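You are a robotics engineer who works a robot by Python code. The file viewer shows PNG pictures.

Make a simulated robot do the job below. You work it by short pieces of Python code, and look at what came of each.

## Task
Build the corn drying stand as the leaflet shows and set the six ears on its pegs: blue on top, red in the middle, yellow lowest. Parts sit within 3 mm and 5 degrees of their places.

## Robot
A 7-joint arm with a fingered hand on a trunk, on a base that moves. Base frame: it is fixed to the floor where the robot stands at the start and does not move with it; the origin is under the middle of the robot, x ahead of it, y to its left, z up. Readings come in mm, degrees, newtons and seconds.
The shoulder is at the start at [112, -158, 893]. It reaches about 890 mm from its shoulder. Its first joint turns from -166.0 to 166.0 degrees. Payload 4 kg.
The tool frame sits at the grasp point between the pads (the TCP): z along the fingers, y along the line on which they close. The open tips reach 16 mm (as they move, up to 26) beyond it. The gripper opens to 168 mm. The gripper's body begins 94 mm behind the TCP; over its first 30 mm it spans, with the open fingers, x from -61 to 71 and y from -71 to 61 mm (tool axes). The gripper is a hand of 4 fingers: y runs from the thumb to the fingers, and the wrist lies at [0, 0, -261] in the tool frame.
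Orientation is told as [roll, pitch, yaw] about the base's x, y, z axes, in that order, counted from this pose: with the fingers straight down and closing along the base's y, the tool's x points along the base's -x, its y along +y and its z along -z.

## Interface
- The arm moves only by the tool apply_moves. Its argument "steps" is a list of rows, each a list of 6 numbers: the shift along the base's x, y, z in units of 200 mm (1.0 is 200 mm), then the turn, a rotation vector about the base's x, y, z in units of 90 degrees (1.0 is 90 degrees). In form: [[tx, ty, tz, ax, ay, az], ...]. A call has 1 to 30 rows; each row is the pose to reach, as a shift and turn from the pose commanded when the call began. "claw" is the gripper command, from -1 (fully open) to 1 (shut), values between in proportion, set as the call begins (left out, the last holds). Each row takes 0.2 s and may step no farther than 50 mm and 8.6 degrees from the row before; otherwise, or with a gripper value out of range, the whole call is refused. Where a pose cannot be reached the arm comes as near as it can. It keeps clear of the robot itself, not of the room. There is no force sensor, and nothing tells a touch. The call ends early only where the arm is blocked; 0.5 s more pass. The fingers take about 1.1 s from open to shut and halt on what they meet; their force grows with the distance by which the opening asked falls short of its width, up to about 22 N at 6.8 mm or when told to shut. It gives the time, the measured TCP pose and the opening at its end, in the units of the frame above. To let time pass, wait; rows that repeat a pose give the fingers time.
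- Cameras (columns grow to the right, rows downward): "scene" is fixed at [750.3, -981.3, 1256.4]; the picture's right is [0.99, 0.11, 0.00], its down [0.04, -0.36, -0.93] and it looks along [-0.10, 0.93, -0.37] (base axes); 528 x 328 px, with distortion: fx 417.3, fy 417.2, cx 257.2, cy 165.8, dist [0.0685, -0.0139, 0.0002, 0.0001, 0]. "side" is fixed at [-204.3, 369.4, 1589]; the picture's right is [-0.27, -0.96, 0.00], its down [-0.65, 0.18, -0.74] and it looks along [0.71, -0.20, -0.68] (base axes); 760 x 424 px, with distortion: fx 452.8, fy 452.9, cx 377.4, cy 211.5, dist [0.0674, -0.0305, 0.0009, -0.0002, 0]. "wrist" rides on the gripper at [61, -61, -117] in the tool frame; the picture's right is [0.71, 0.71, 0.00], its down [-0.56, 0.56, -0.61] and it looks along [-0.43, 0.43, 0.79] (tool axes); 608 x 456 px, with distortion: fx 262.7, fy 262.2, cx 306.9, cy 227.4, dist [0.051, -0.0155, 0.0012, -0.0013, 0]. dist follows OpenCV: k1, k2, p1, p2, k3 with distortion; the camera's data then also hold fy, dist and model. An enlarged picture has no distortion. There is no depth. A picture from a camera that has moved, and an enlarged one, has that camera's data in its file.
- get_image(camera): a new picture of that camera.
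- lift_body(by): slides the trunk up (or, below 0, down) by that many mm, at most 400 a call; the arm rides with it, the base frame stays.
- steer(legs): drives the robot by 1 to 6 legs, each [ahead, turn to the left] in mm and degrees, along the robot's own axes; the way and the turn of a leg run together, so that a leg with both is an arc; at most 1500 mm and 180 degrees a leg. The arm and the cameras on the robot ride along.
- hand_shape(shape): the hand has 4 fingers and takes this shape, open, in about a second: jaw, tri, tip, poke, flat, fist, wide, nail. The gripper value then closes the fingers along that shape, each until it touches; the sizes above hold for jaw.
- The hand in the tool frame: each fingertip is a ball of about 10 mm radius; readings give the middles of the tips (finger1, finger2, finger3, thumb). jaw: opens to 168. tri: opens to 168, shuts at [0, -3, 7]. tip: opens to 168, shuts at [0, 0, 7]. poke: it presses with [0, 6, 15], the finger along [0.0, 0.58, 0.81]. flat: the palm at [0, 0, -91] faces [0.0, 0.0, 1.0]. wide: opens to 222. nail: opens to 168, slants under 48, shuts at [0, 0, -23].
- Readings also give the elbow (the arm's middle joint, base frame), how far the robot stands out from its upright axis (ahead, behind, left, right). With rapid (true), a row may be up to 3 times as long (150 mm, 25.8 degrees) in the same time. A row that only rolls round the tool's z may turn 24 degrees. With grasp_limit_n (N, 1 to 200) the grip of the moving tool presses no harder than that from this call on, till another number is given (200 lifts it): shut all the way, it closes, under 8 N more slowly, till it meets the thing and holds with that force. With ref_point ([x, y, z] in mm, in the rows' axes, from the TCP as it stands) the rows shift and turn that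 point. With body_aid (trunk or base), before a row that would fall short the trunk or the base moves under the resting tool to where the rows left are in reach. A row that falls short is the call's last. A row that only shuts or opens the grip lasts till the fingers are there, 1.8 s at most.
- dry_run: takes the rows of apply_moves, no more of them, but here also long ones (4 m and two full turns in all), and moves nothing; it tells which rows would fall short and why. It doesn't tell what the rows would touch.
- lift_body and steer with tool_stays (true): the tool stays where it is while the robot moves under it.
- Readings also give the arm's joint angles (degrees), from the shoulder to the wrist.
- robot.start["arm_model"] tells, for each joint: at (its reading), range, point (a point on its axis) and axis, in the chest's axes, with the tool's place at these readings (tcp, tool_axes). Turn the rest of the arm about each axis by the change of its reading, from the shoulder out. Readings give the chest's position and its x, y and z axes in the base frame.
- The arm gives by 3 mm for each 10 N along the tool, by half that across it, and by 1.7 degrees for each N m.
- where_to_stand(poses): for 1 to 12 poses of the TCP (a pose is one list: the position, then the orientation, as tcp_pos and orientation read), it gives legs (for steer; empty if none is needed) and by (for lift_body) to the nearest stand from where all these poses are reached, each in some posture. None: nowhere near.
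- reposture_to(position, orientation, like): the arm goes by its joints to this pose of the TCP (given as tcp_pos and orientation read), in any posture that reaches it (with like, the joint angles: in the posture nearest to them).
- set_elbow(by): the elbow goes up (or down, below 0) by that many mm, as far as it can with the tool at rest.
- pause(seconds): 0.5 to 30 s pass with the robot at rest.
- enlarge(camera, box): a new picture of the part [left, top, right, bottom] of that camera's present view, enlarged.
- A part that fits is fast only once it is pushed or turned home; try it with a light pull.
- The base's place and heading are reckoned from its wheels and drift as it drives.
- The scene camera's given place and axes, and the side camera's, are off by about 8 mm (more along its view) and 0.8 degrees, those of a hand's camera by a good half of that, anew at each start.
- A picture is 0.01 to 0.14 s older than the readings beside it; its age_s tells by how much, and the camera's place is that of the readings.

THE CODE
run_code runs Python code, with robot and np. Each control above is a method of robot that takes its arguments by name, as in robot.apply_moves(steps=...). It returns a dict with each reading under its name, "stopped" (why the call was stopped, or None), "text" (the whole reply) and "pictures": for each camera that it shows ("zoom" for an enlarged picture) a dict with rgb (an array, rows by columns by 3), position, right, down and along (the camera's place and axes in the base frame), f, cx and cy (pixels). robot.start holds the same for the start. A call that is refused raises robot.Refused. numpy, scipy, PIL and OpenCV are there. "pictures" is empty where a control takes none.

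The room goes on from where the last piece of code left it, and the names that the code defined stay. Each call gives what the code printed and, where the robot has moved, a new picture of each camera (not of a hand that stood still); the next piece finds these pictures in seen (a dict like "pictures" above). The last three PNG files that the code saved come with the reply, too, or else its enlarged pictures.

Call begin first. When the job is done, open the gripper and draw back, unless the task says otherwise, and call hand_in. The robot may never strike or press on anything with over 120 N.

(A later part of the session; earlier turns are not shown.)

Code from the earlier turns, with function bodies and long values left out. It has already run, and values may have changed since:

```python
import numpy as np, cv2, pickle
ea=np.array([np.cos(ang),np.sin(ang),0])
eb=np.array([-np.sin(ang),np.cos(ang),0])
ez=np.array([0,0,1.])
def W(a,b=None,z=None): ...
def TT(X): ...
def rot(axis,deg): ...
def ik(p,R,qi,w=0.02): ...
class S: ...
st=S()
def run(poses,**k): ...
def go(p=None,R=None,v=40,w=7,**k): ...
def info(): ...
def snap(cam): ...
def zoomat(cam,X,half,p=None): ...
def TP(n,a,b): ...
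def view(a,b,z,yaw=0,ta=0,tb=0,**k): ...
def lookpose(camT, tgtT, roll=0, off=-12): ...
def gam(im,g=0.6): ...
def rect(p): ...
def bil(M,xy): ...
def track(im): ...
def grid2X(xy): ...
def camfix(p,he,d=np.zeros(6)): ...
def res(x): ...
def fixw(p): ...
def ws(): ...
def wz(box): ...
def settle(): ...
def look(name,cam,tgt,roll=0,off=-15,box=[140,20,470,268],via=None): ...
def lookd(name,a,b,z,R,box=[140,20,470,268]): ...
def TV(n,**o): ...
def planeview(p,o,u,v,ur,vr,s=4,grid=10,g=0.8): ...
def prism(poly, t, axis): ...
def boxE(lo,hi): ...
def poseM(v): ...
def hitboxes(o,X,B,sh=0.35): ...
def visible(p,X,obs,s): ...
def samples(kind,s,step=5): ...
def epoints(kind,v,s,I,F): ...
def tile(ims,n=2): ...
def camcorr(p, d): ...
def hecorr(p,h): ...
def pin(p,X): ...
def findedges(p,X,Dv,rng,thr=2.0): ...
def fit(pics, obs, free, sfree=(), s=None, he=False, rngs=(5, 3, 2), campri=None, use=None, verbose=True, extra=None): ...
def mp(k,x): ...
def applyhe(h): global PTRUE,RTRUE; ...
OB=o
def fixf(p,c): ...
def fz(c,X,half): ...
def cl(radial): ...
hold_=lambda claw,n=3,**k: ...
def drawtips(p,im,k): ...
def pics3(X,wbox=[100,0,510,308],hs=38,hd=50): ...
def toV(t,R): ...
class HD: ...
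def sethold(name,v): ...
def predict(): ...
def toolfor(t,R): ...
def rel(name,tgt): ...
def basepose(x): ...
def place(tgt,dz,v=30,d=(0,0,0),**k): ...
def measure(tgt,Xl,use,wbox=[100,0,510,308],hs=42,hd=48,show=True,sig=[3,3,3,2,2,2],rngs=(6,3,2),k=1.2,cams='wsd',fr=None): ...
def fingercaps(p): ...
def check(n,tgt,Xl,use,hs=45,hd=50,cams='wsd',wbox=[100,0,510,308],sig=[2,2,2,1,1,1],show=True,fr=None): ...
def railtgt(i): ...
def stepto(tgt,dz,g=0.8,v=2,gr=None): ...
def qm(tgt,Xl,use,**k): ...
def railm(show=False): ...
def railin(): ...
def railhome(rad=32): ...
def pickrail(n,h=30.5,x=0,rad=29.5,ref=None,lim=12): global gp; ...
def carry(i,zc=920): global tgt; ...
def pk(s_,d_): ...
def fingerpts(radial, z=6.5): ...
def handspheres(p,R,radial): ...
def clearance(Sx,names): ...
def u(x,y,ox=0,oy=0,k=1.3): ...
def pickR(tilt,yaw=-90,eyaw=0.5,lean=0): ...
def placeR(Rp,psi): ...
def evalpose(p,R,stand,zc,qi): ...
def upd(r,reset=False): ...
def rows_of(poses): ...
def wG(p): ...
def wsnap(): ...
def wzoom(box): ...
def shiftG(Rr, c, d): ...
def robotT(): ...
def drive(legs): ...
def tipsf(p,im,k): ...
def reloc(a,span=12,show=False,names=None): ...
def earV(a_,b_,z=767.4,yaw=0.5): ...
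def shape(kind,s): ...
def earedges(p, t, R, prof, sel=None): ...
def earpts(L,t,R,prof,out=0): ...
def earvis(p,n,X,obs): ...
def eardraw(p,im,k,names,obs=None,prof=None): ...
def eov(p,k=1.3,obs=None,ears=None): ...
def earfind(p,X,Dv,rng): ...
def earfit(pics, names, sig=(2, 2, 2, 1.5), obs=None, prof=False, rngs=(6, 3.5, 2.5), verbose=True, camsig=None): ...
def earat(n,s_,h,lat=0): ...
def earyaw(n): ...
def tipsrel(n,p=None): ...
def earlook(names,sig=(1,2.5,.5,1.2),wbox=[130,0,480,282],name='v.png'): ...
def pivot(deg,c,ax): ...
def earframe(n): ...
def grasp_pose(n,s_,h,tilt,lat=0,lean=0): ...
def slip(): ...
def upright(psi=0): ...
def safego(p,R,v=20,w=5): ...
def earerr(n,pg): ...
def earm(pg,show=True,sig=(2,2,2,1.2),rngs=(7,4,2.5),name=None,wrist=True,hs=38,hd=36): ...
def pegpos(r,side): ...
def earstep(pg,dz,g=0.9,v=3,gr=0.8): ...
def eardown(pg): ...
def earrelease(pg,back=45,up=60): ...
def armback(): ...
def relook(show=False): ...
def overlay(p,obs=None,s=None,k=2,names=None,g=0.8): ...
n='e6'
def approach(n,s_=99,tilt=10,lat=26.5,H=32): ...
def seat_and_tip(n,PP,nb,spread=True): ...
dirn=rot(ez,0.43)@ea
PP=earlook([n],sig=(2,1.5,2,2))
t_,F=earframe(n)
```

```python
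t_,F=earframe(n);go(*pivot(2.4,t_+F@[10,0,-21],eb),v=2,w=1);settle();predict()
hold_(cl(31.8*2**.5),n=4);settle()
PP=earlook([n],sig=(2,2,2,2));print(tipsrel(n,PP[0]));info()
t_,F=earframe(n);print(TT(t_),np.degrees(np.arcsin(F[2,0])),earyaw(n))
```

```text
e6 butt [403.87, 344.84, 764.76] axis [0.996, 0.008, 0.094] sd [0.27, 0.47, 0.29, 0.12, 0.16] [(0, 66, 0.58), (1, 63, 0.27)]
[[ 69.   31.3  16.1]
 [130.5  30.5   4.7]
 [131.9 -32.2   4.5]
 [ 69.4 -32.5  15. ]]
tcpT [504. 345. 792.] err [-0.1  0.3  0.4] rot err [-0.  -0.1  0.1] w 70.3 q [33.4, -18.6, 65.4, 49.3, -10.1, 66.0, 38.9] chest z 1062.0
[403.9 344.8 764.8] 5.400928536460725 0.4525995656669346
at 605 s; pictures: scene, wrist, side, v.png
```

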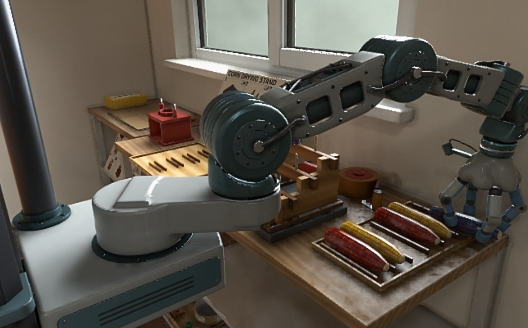

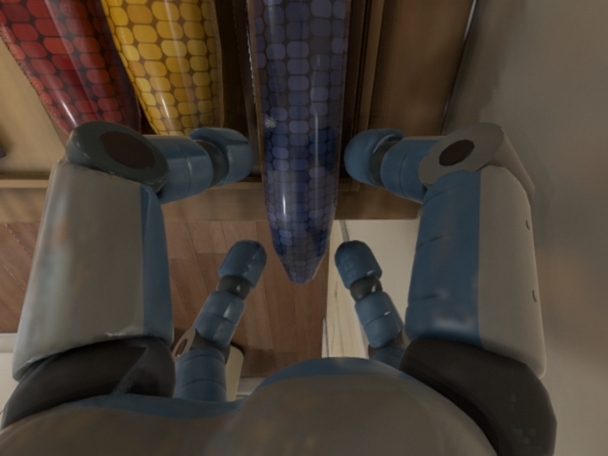

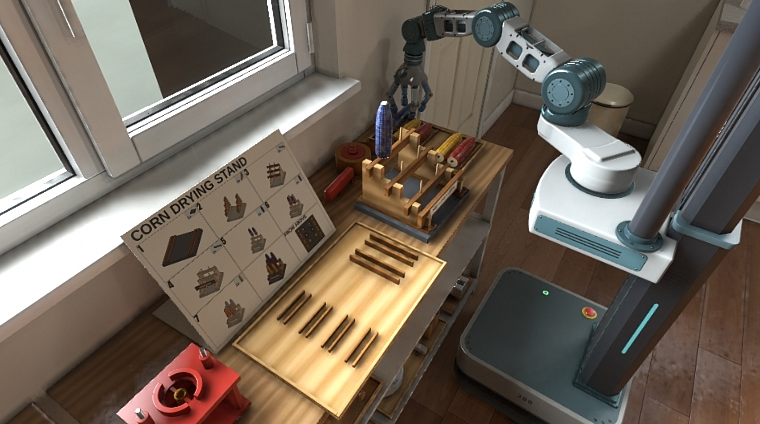

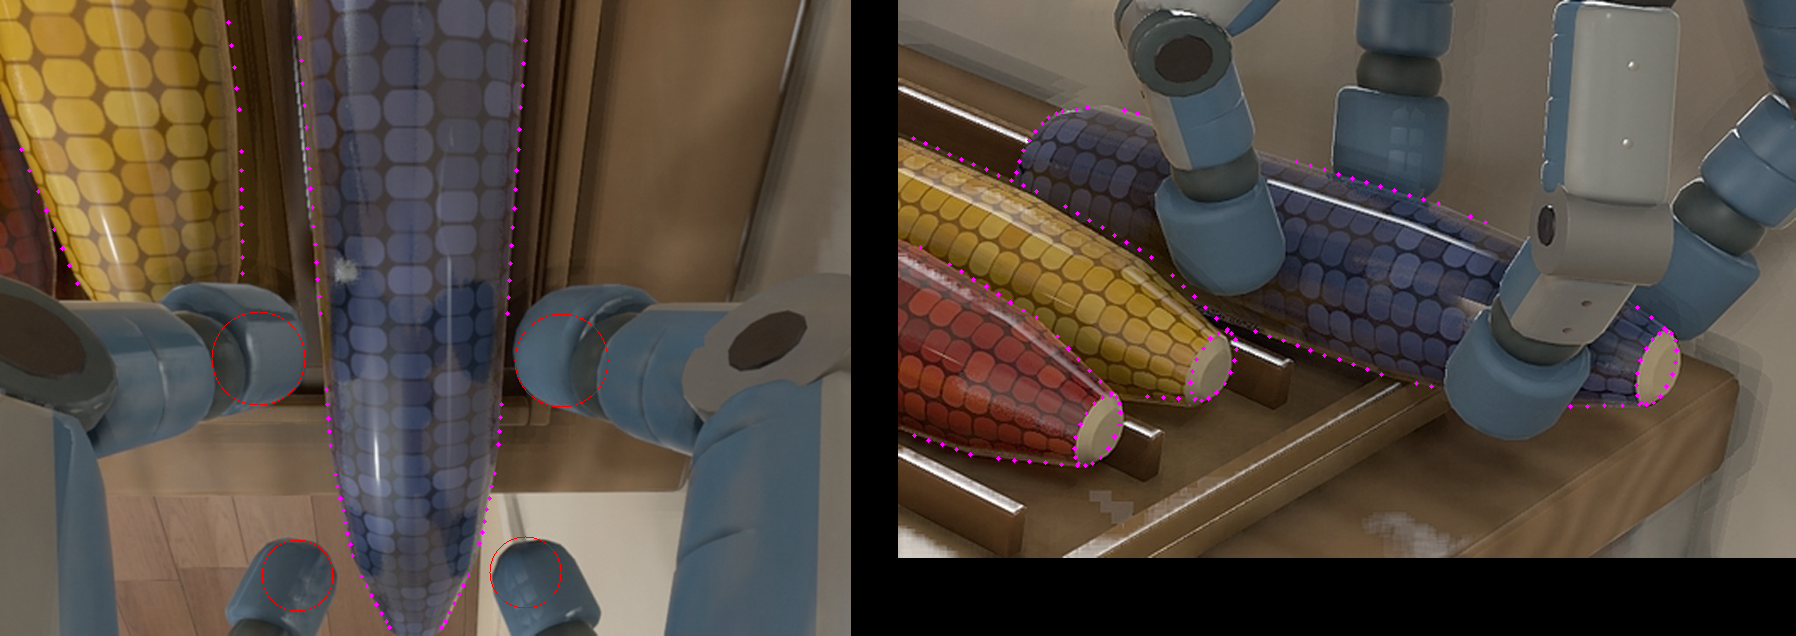

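```python
lag=PP[0]['tp']-st.cp;p_,R_=grasp_pose(n,94.5,0.3,1.5);go(p_-lag*0.8,R_,v=2.5,w=2);settle()
PP=earlook([n],sig=(1,1,1,1));print(tipsrel(n,PP[0]));info()
```

```text
e6 butt [403.95, 344.58, 764.9] axis [0.996, 0.007, 0.094] sd [0.25, 0.42, 0.27, 0.1, 0.17] [(0, 57, 0.49), (1, 61, 0.28)]
[[ 62.3  31.4   0.8]
 [124.8  30.5  -1.8]
 [126.  -32.2  -1.8]
 [ 62.7 -32.4  -0.2]]
tcpT [497.4 344.5 780.4] err [-0.6 -0.8 -0.3] rot err [-0.   0.1  0. ] w 70.3 q [34.5, -27.2, 63.8, 54.4, 7.9, 60.9, 30.3] chest z 1061.0
at 608 s; pictures: scene, wrist, side, v.png
```

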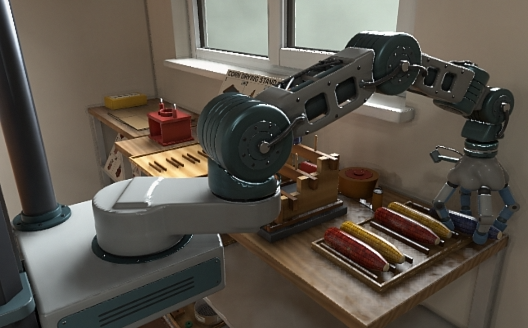

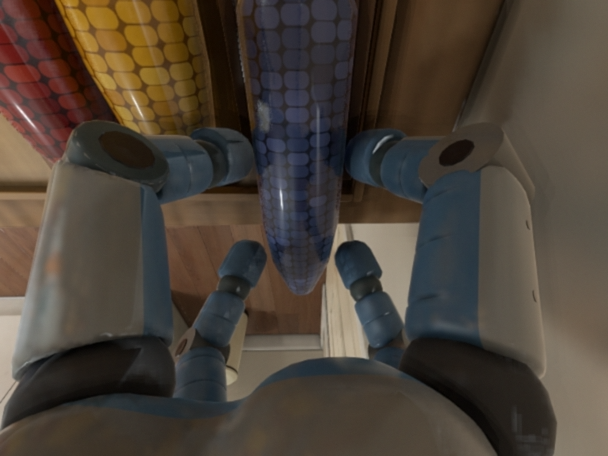

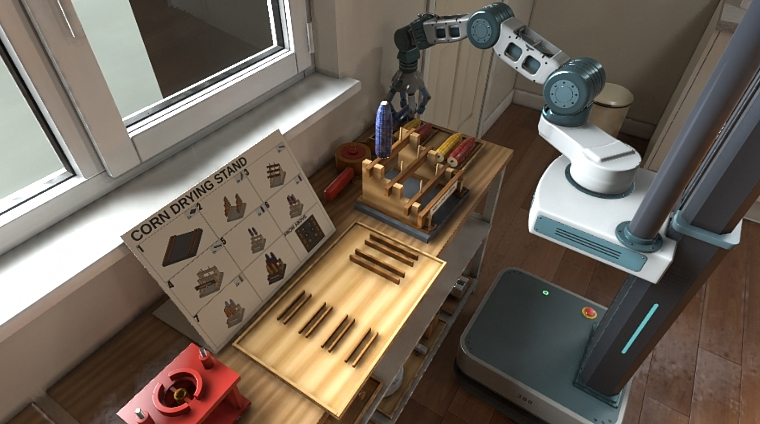

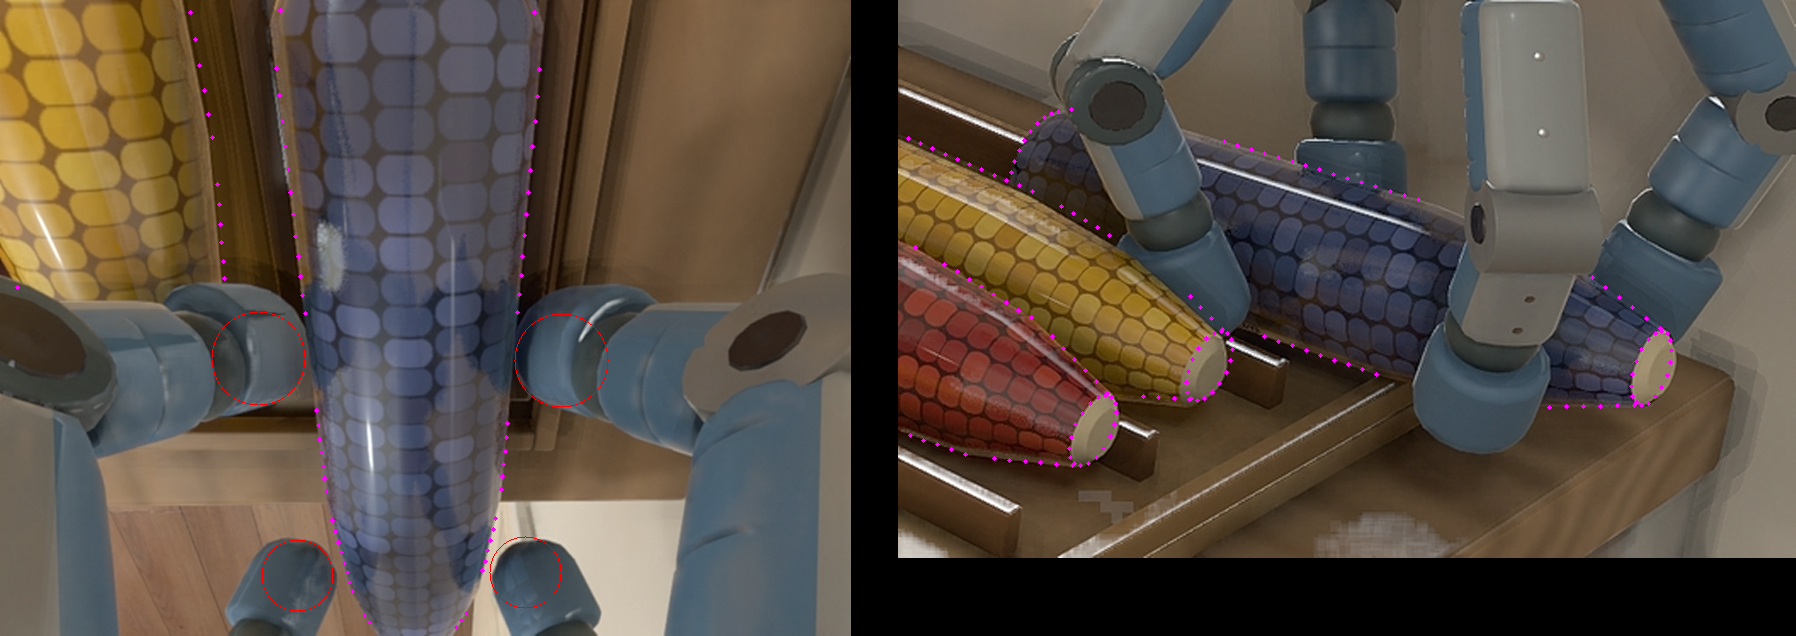

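```python
hold_(1,n=8,grasp_limit_n=16);settle();sethold(n,OB[n][1])
go(st.cp+[0,0,8],v=2.5);settle();predict();print('pred',TT(poseM(OB[n][1])[0]))
PP=earlook([n],sig=(2,2,3,2.5));print(tipsrel(n,PP[0]));info();sethold(n,OB[n][1])
```

```text
pred [404.  344.6 772.9]
e6 butt [405.2, 345.3, 773.06] axis [0.995, 0.007, 0.103] sd [0.29, 0.49, 0.31, 0.14, 0.19] [(0, 40, 0.49), (1, 61, 0.29)]
[[ 65.8  26.8   1.5]
 [118.3  23.6  -0.3]
 [116.  -24.   -0.7]
 [ 67.5 -27.5   1.5]]
tcpT [497.5 344.4 789.5] err [-0.5 -0.9  0.8] rot err [0.1 0.1 0.1] w 56.2 q [34.2, -26.9, 63.1, 54.1, 8.3, 61.9, 29.9] chest z 1061.0
at 612 s; pictures: scene, wrist, side, v.png
```

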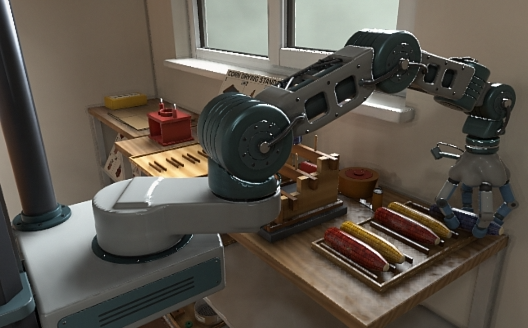

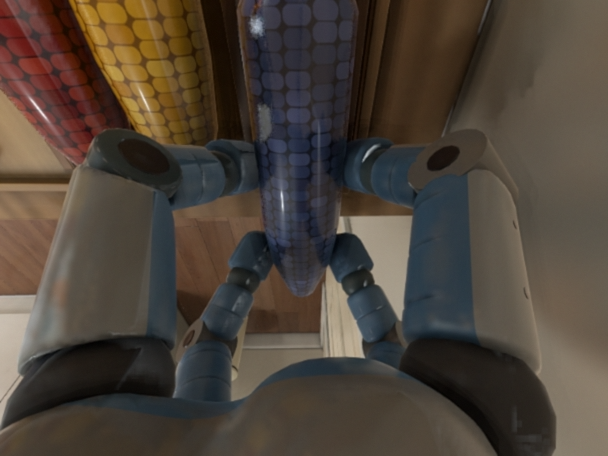

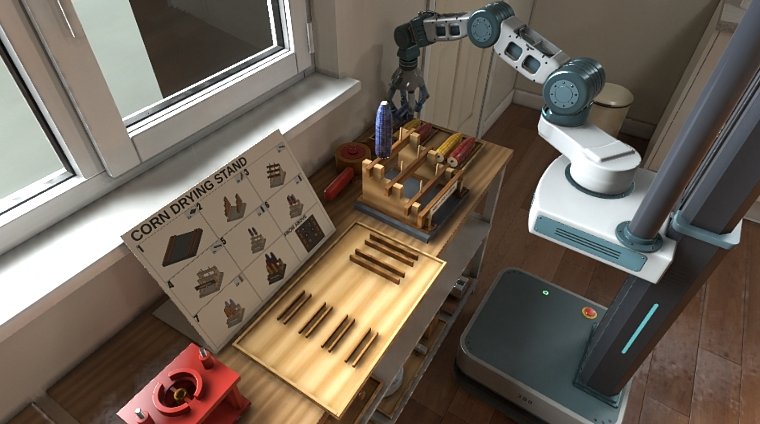

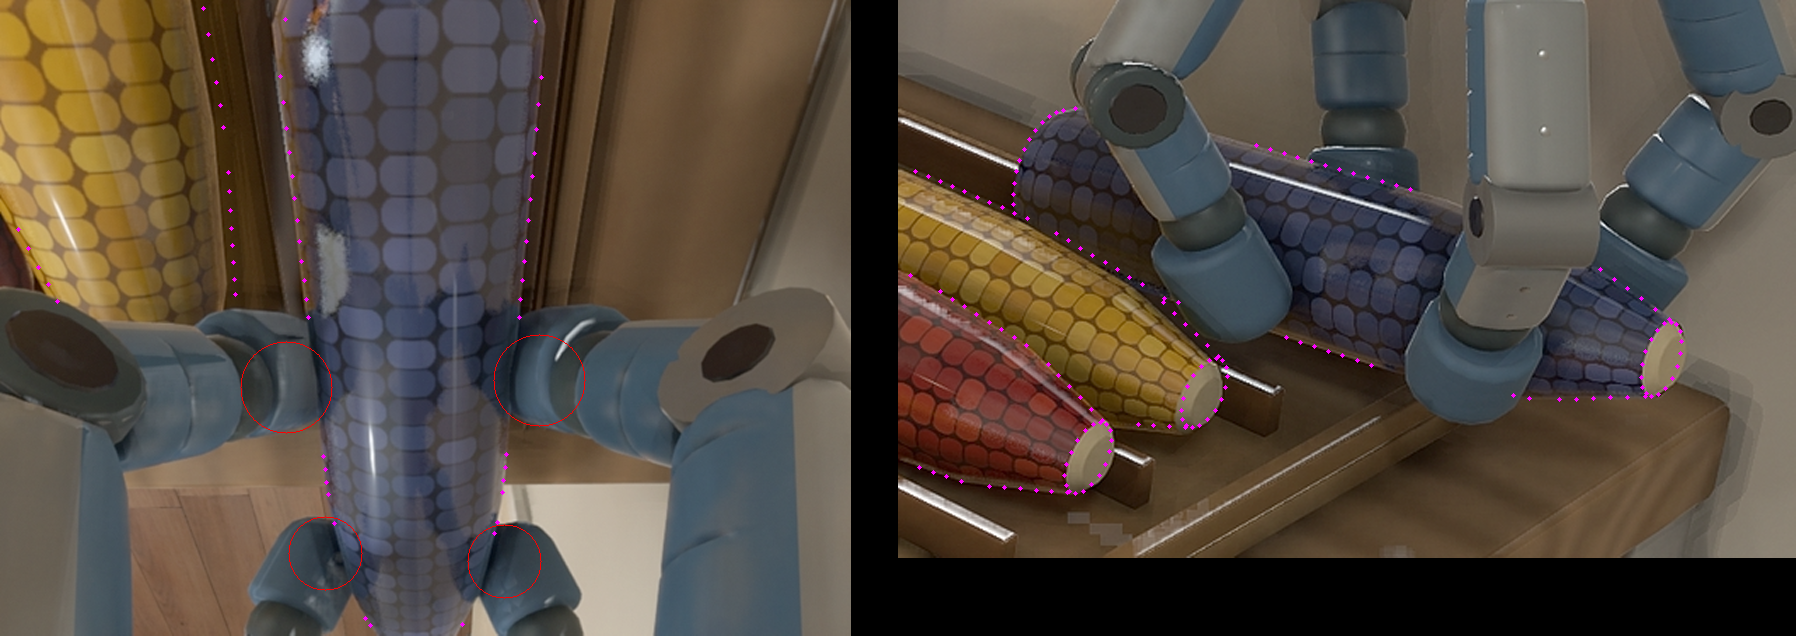

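```python
ref=wz([190,0,420,300])
go(st.cp+[0,0,35],v=8);safego(W(470,280,880),st.cR,v=20);safego(W(450,200,880),st.cR,v=20);slip()
drive([[-76,0]]);predict();info();slip()
pg=pegpos('r2',1);Ru=upright();pT,RTl=toolfor(pg+[0,0,60],Ru);print(TT(pg),TT(pT),HD.t)
```

```text
slip px [(-2, 0, 0.87), (-1, 0, 0.64)] w 56.3
robot [ 311.4 -444.    90. ] [634.0, 255.0, 267.0, 267.0]
tcpT [450.2 124.5 879.6] err [0. 0. 0.] rot err [0. 0. 0.] w 56.3 q [51.3, -53.5, 27.0, 99.3, 6.6, 53.5, 41.4] chest z 1062.6
slip px [(-2, 0, 0.86), (0, 0, 0.46)] w 56.3
[177.8 180.1 895.5] [ 178.5  174.  1049.4] [ 66.7 -65.7   9.3]
at 621 s; pictures: scene, wrist, side, 916_zoom.png, 924_zoom.png, 926_zoom.png
```

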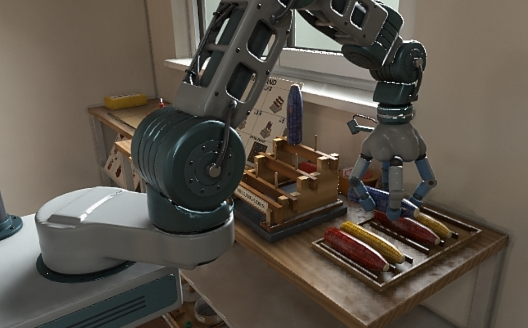

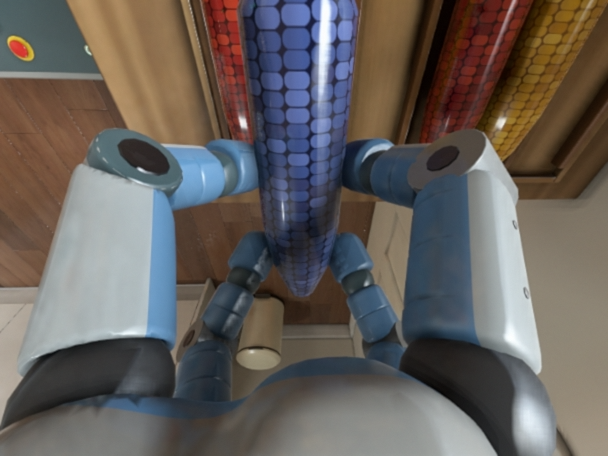

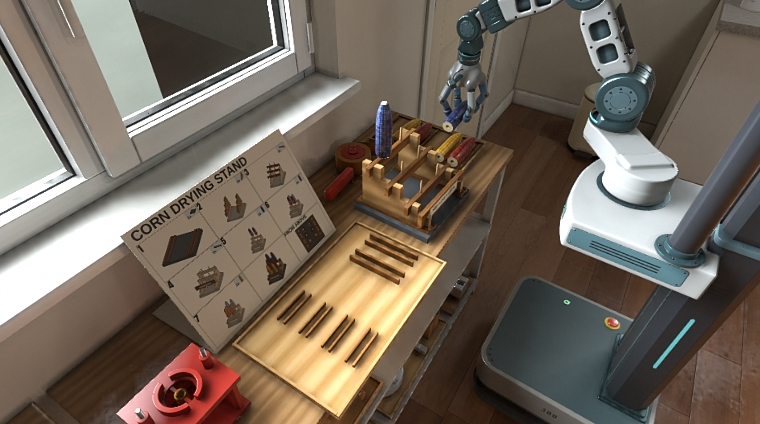

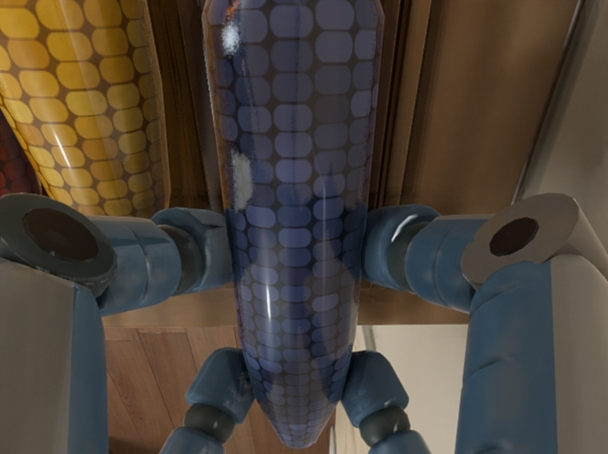

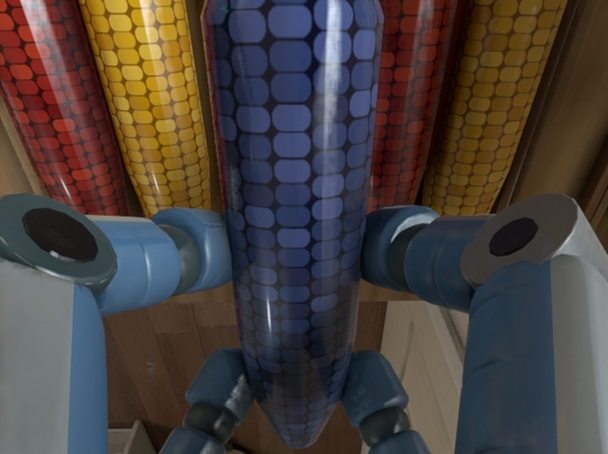

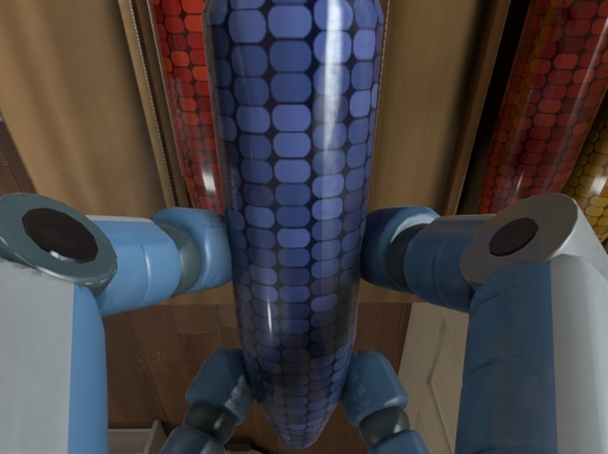

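```python
safego(W(420,90,930),rot(ea,-90)@RTl,v=20,w=6)
safego(W(390,110,1000),rot(ea,-45)@RTl,v=20,w=5)
safego(W(370,150,1050),RTl,v=20,w=5);slip()
safego(pT,RTl,v=15);info()
e=earm(pg)
```

```text
slip px [(-3, -1, 0.79), (-2, -1, 0.86)] w 55.3
tcpT [ 180.4  173.7 1050. ] err [ 1.9 -0.3  0.6] rot err [-0.3 -0.1 -0. ] w 55.7 q [66.7, -128.8, 41.4, 105.4, 72.0, -21.6, 7.6] chest z 1062.9
e6 butt [179.36, 178.86, 953.18] axis [-0.004, -0.003, 1.0] sd [0.2, 0.14, 0.15, 0.14, 0.15] [(0, 47, 0.7), (1, 63, 0.32), (2, 47, 1.27)]
ERR a,b,z,tilt_a,tilt_b [1.56, -1.2, 57.67, -0.23, -0.19]
at 636 s; pictures: scene, wrist, side, v.png
```

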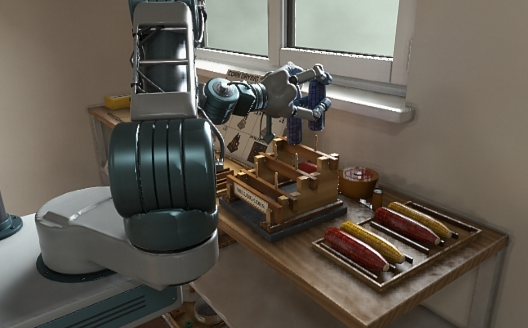

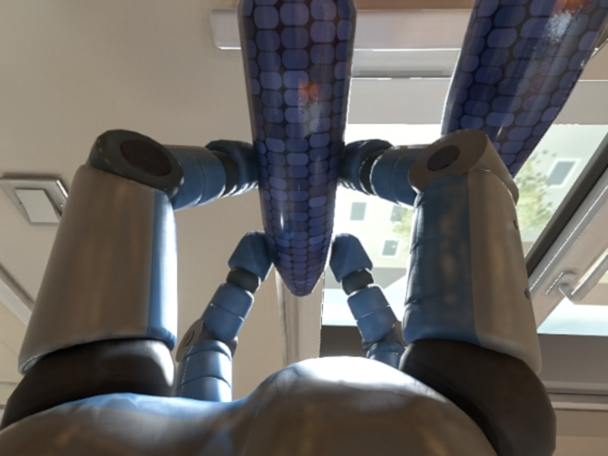

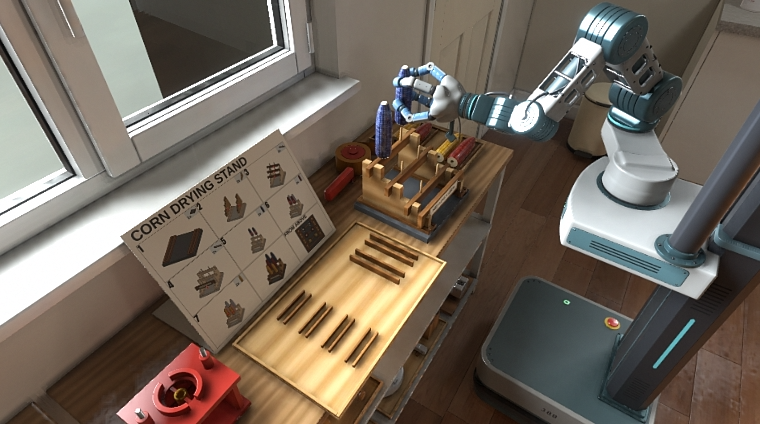

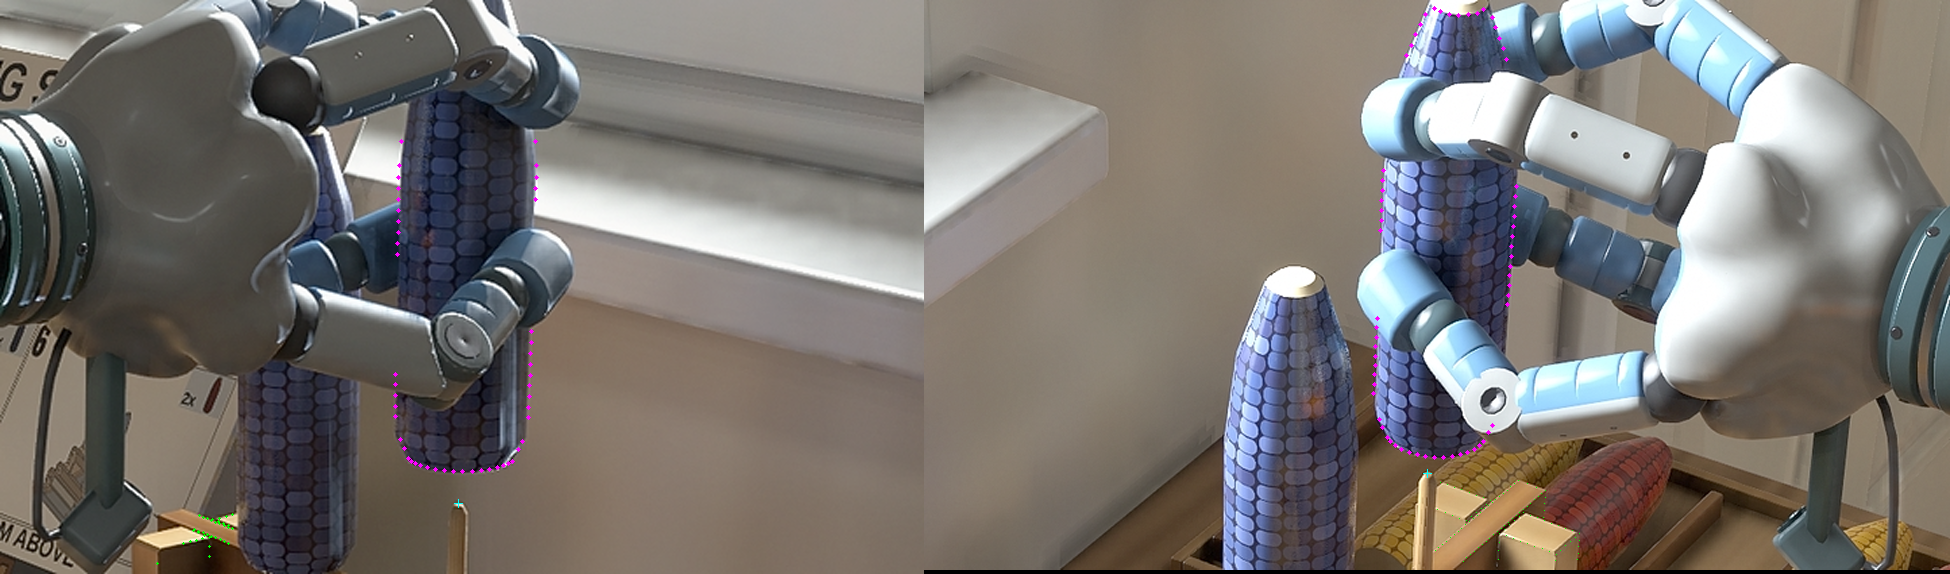

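```python
earstep(pg,46,v=4);e=earm(pg,show=False)
assert np.hypot(e[0],e[1])<1.8,e
earstep(pg,36,g=0.7,v=2);e=earm(pg);info()
```

```text
e6 butt [178.6, 180.76, 941.58] axis [-0.003, 0.001, 1.0] sd [0.21, 0.15, 0.18, 0.15, 0.16] [(0, 48, 0.81), (1, 60, 0.42), (2, 48, 1.24)]
ERR a,b,z,tilt_a,tilt_b [0.8, 0.69, 46.08, -0.2, 0.07]
e6 butt [177.44, 180.06, 932.73] axis [0.003, -0.007, 1.0] sd [0.21, 0.15, 0.17, 0.15, 0.15] [(0, 46, 0.92), (1, 63, 0.3), (2, 49, 1.43)]
ERR a,b,z,tilt_a,tilt_b [-0.36, -0.0, 37.23, 0.16, -0.4]
tcpT [ 177.6  176.5 1029.8] err [0.5 1.7 2.1] rot err [ 0.1 -0.2 -0.1] w 56.9 q [66.7, -128.9, 45.6, 104.3, 73.5, -22.6, 11.3] chest z 1062.9
at 641 s; pictures: scene, wrist, side, v.png
```

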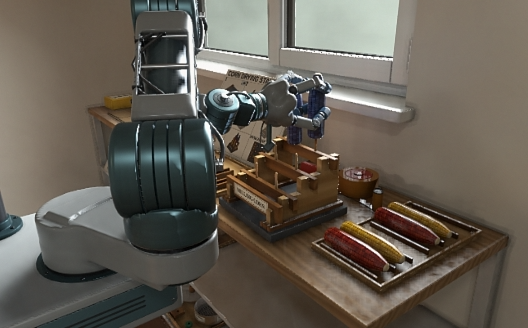

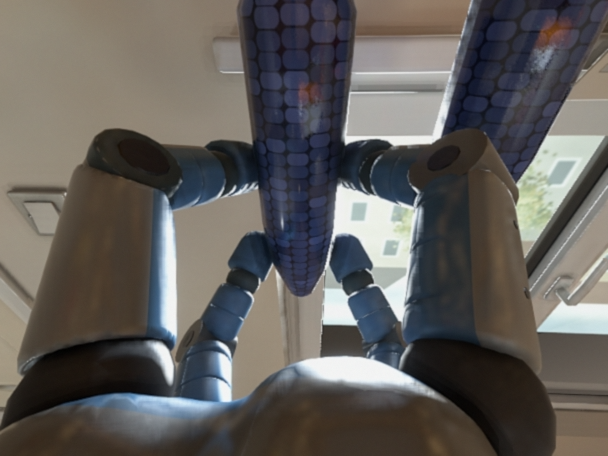

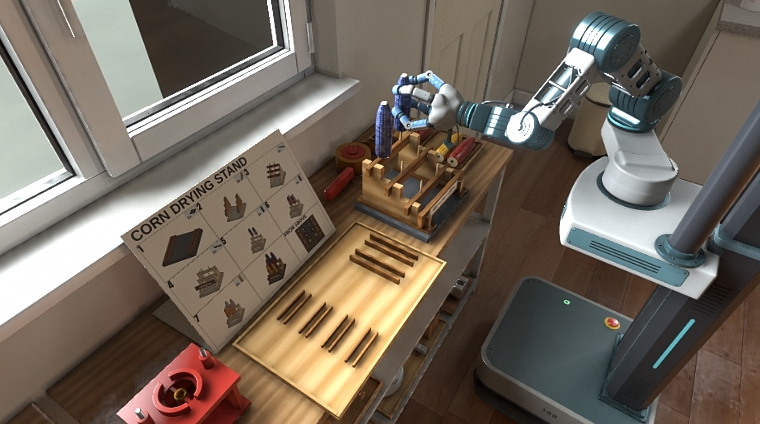

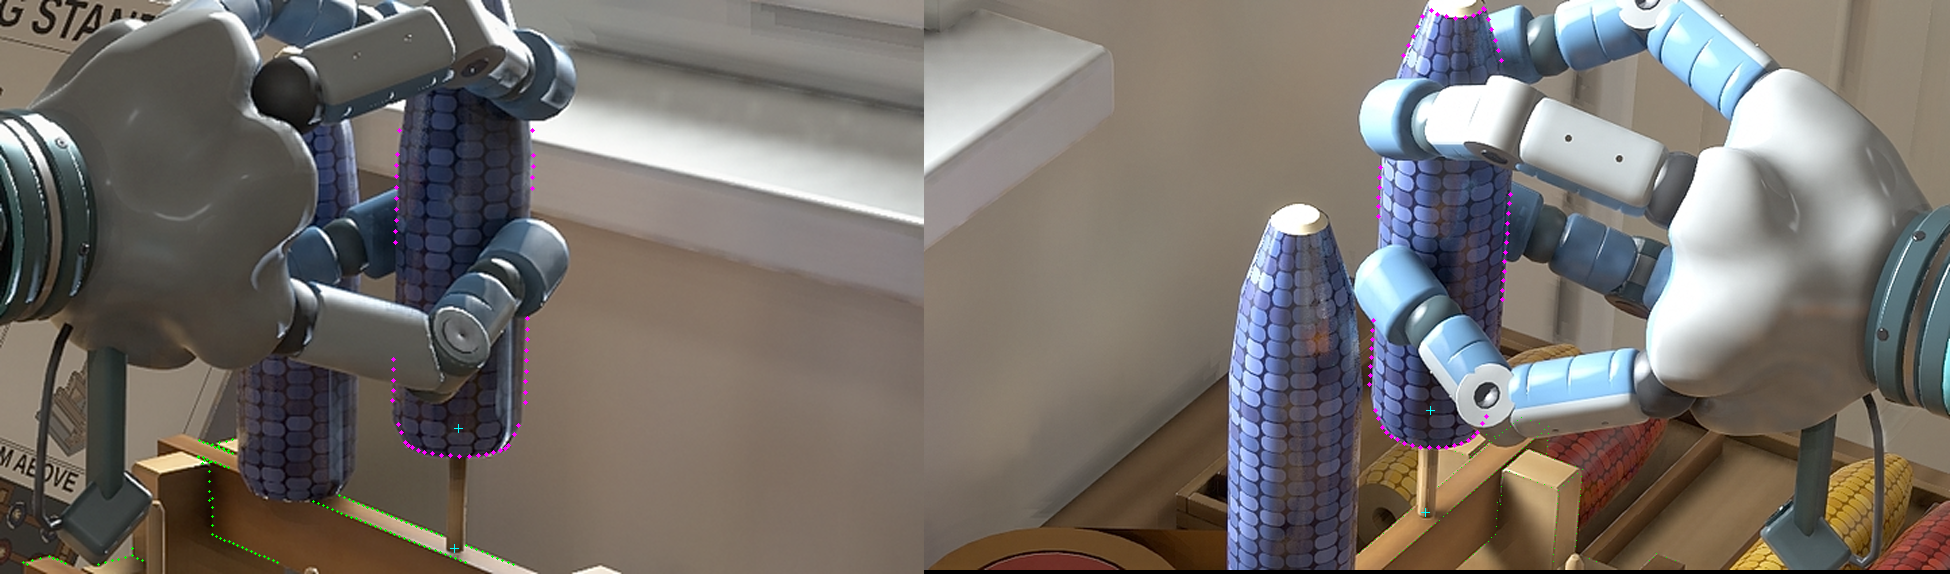

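```python
e=eardown(pg)
```

```text
e6 butt [177.29, 180.73, 919.19] axis [0.003, -0.007, 1.0] sd [0.2, 0.15, 0.17, 0.15, 0.16] [(0, 46, 0.69), (1, 64, 0.38), (2, 34, 0.59)]
ERR a,b,z,tilt_a,tilt_b [-0.51, 0.66, 23.69, 0.15, -0.43]
e6 butt [177.88, 179.11, 904.74] axis [0.003, 0.008, 1.0] sd [0.18, 0.14, 0.16, 0.15, 0.14] [(0, 50, 0.53), (1, 68, 0.28), (2, 32, 0.63)]
ERR a,b,z,tilt_a,tilt_b [0.08, -0.96, 9.23, 0.19, 0.46]
e6 butt [177.42, 179.0, 897.96] axis [-0.001, 0.005, 1.0] sd [0.2, 0.14, 0.17, 0.15, 0.15] [(0, 48, 0.73), (1, 68, 0.37), (2, 32, 0.67)]
ERR a,b,z,tilt_a,tilt_b [-0.38, -1.06, 2.45, -0.06, 0.28]
e6 butt [178.01, 179.05, 895.28] axis [-0.001, 0.004, 1.0] sd [0.2, 0.15, 0.17, 0.16, 0.15] [(0, 47, 0.71), (1, 67, 0.45), (2, 47, 1.24)]
ERR a,b,z,tilt_a,tilt_b [0.21, -1.01, -0.23, -0.04, 0.23]
tcpT [177.7 175.1 991.5] err [ 0.3 -0.5  0.6] rot err [-0.2 -0.  -0.1] w 56.9 q [67.4, -129.4, 52.4, 102.0, 74.9, -23.9, 15.6] chest z 1062.9
slip px [(-3, 0, 0.89), (-2, 0, 0.78)] w 56.9
at 651 s; pictures: scene, wrist, side, v.png
```

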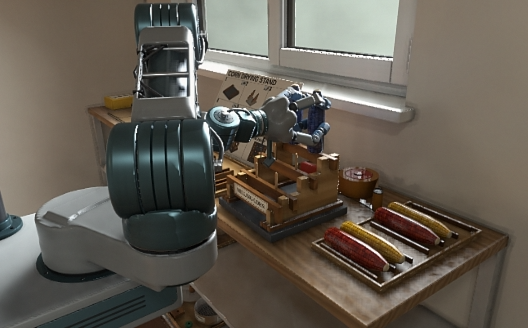

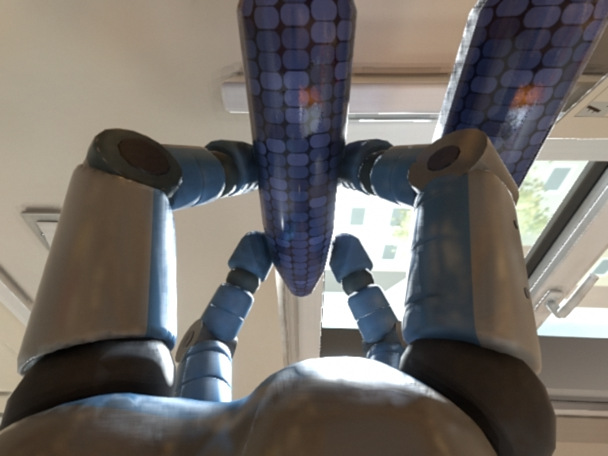

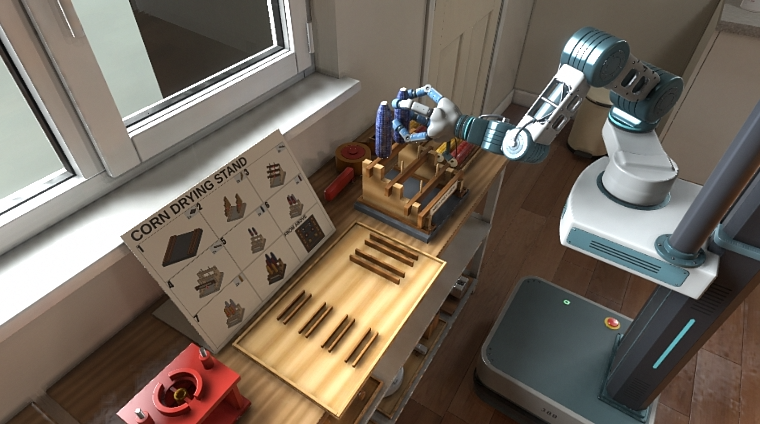

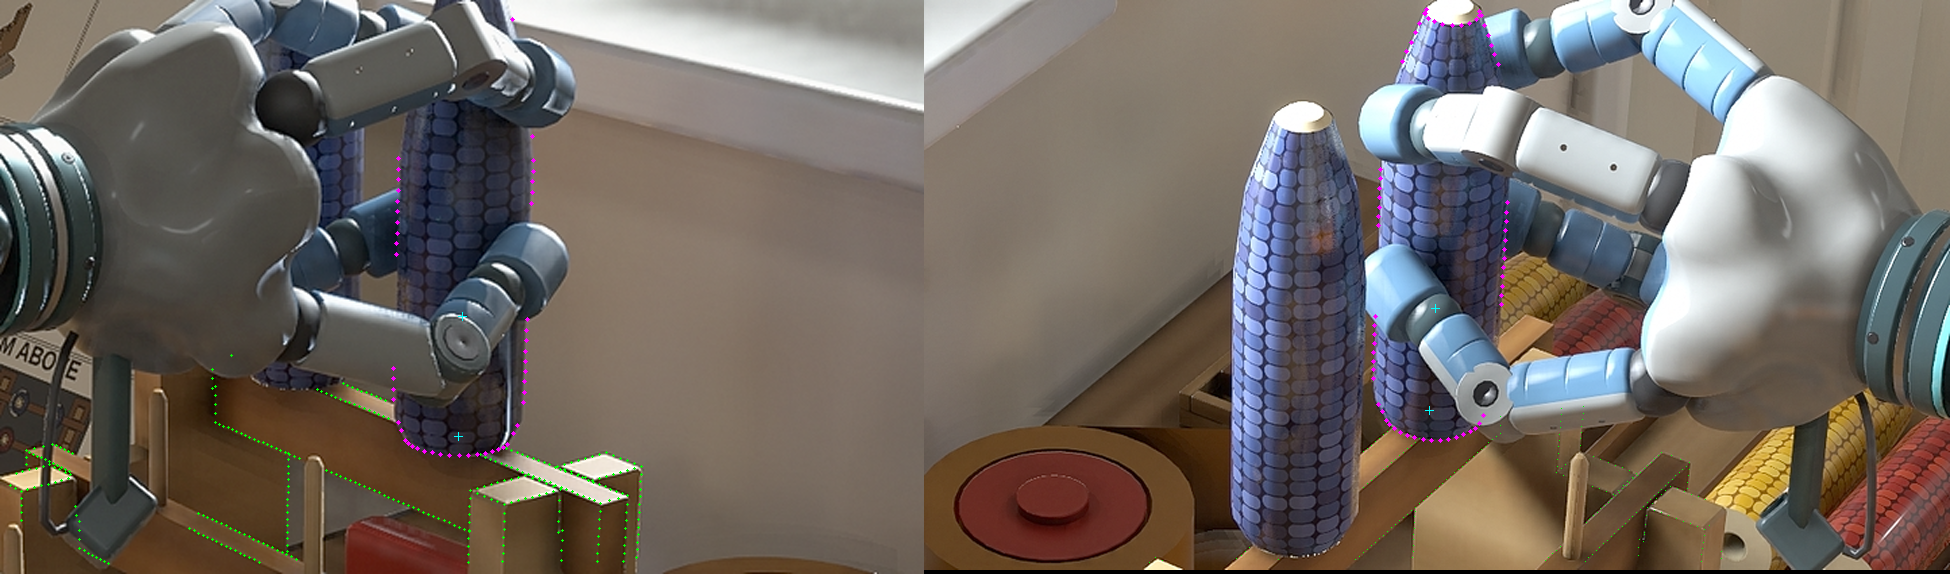

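```python
go(st.cp+eb*0.5,v=1);settle()
e=earrelease(pg);info()
```

```text
e6 butt [177.88, 179.04, 895.23] axis [0.004, 0.004, 1.0] sd [0.17, 0.11, 0.16, 0.17, 0.12] [(0, 94, 0.62), (1, 100, 0.27)]
ERR a,b,z,tilt_a,tilt_b [0.08, -1.02, -0.27, 0.21, 0.22]
tcpT [ 176.5  116.9 1058.8] err [-0.9  0.9 -0.1] rot err [-0.1 -0.1  0. ] w 84.8 q [63.5, -136.3, 36.2, 116.7, 79.9, -14.1, 16.3] chest z 1062.9
at 660 s; pictures: scene, wrist, side, v.png
```

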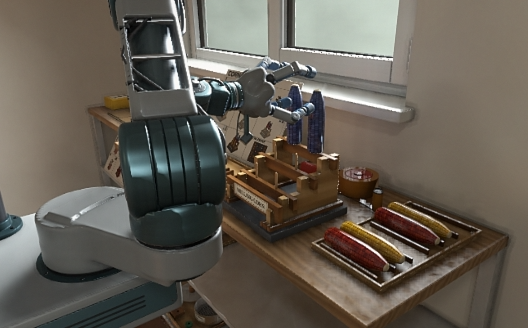

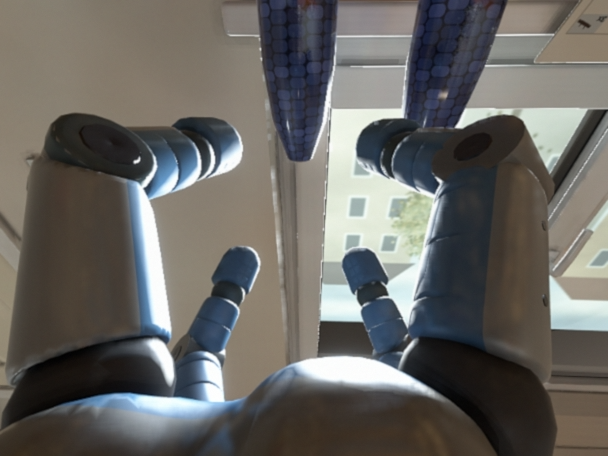

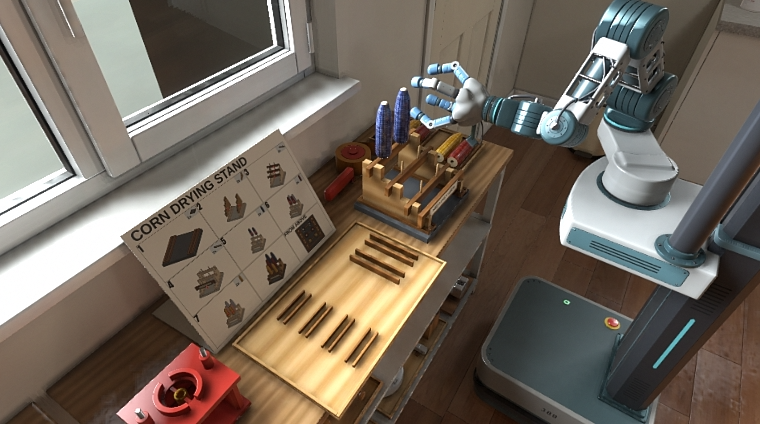

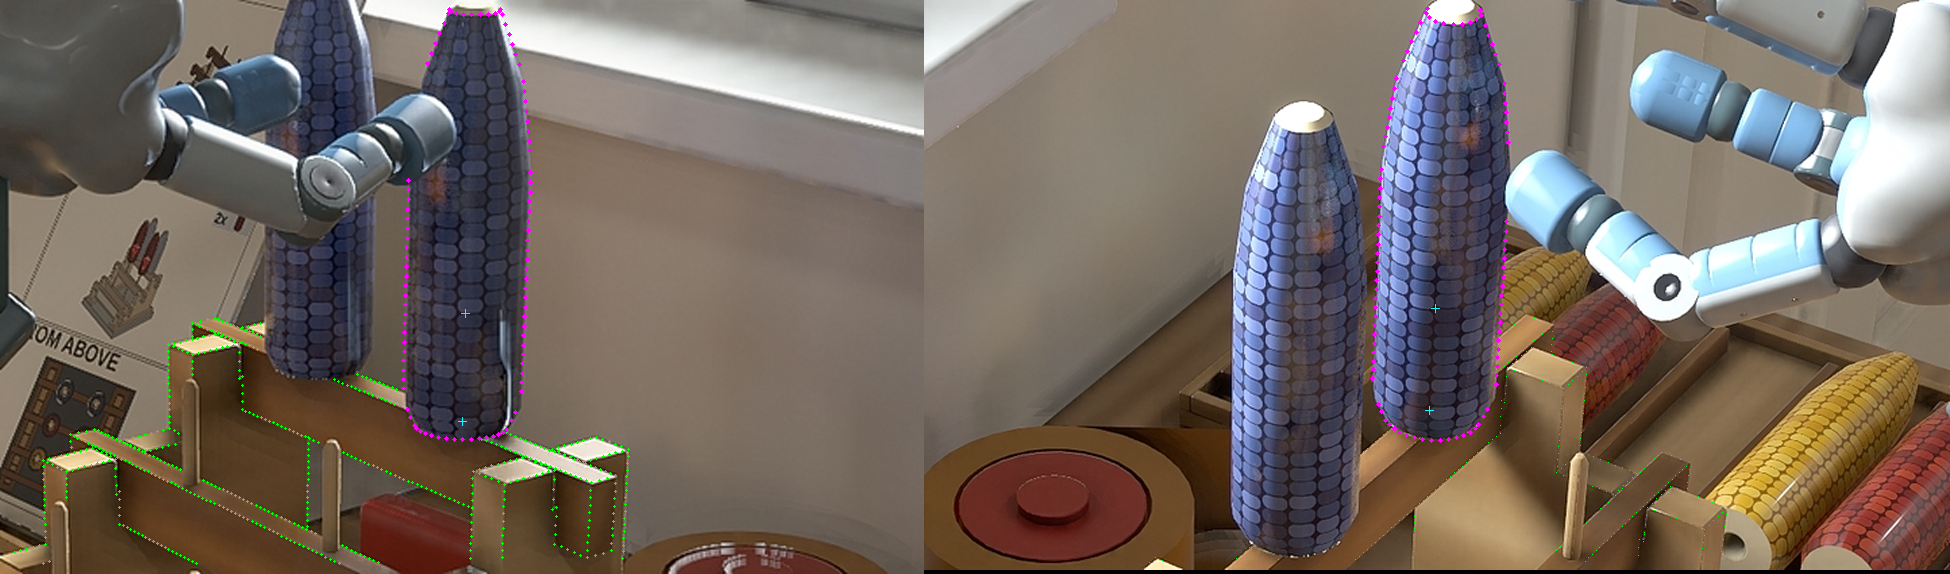

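```python
armback()
n='e4';OB['e5'][1]=earV(335,285.5,766.5,0.3)
print(TT(poseM(OB['e4'][1])[0]))
Rg=pickR(0,eyaw=0.4);hold_(cl(32*2**.5),n=2)
safego(W(430,180,930),Rg,v=30,w=7)
safego(W(415,232,850),Rg,v=20);go(W(415,232,812),v=10);settle();info()
PP=earlook(['e4','e5'],sig=(1.5,2.5,.5,1.2));print(tipsrel('e4',PP[0]),tipsrel('e5',PP[0]))
```

```text
[334.2 242.7 766.5]
tcpT [415.2 232.3 810.9] err [ 0.2  0.3 -1.1] rot err [-0.2 -0.1  0.1] w 71.4 q [43.1, -44.0, 53.3, 68.2, 0.1, 58.7, 45.3] chest z 1064.4
e4 butt [334.03, 243.74, 765.92] axis [1.0, 0.004, 0.002] sd [0.24, 0.35, 0.24, 0.12, 0.13] [(0, 101, 0.72), (1, 90, 0.22)]
e5 butt [335.35, 287.14, 765.82] axis [1.0, -0.021, 0.016] sd [0.26, 0.44, 0.29, 0.23, 0.19] [(0, 37, 0.53), (1, 38, 0.53)]
[[ 49.9  20.9  37.8]
 [113.4  20.5  38.5]
 [114.2 -42.   37.5]
 [ 50.3 -42.3  40.1]] [[ 49.5 -21.2  37.2]
 [113.  -20.1  37. ]
 [115.3 -82.6  36. ]
 [ 51.5 -84.4  39.4]]
at 678 s; pictures: scene, wrist, side, v.png
```

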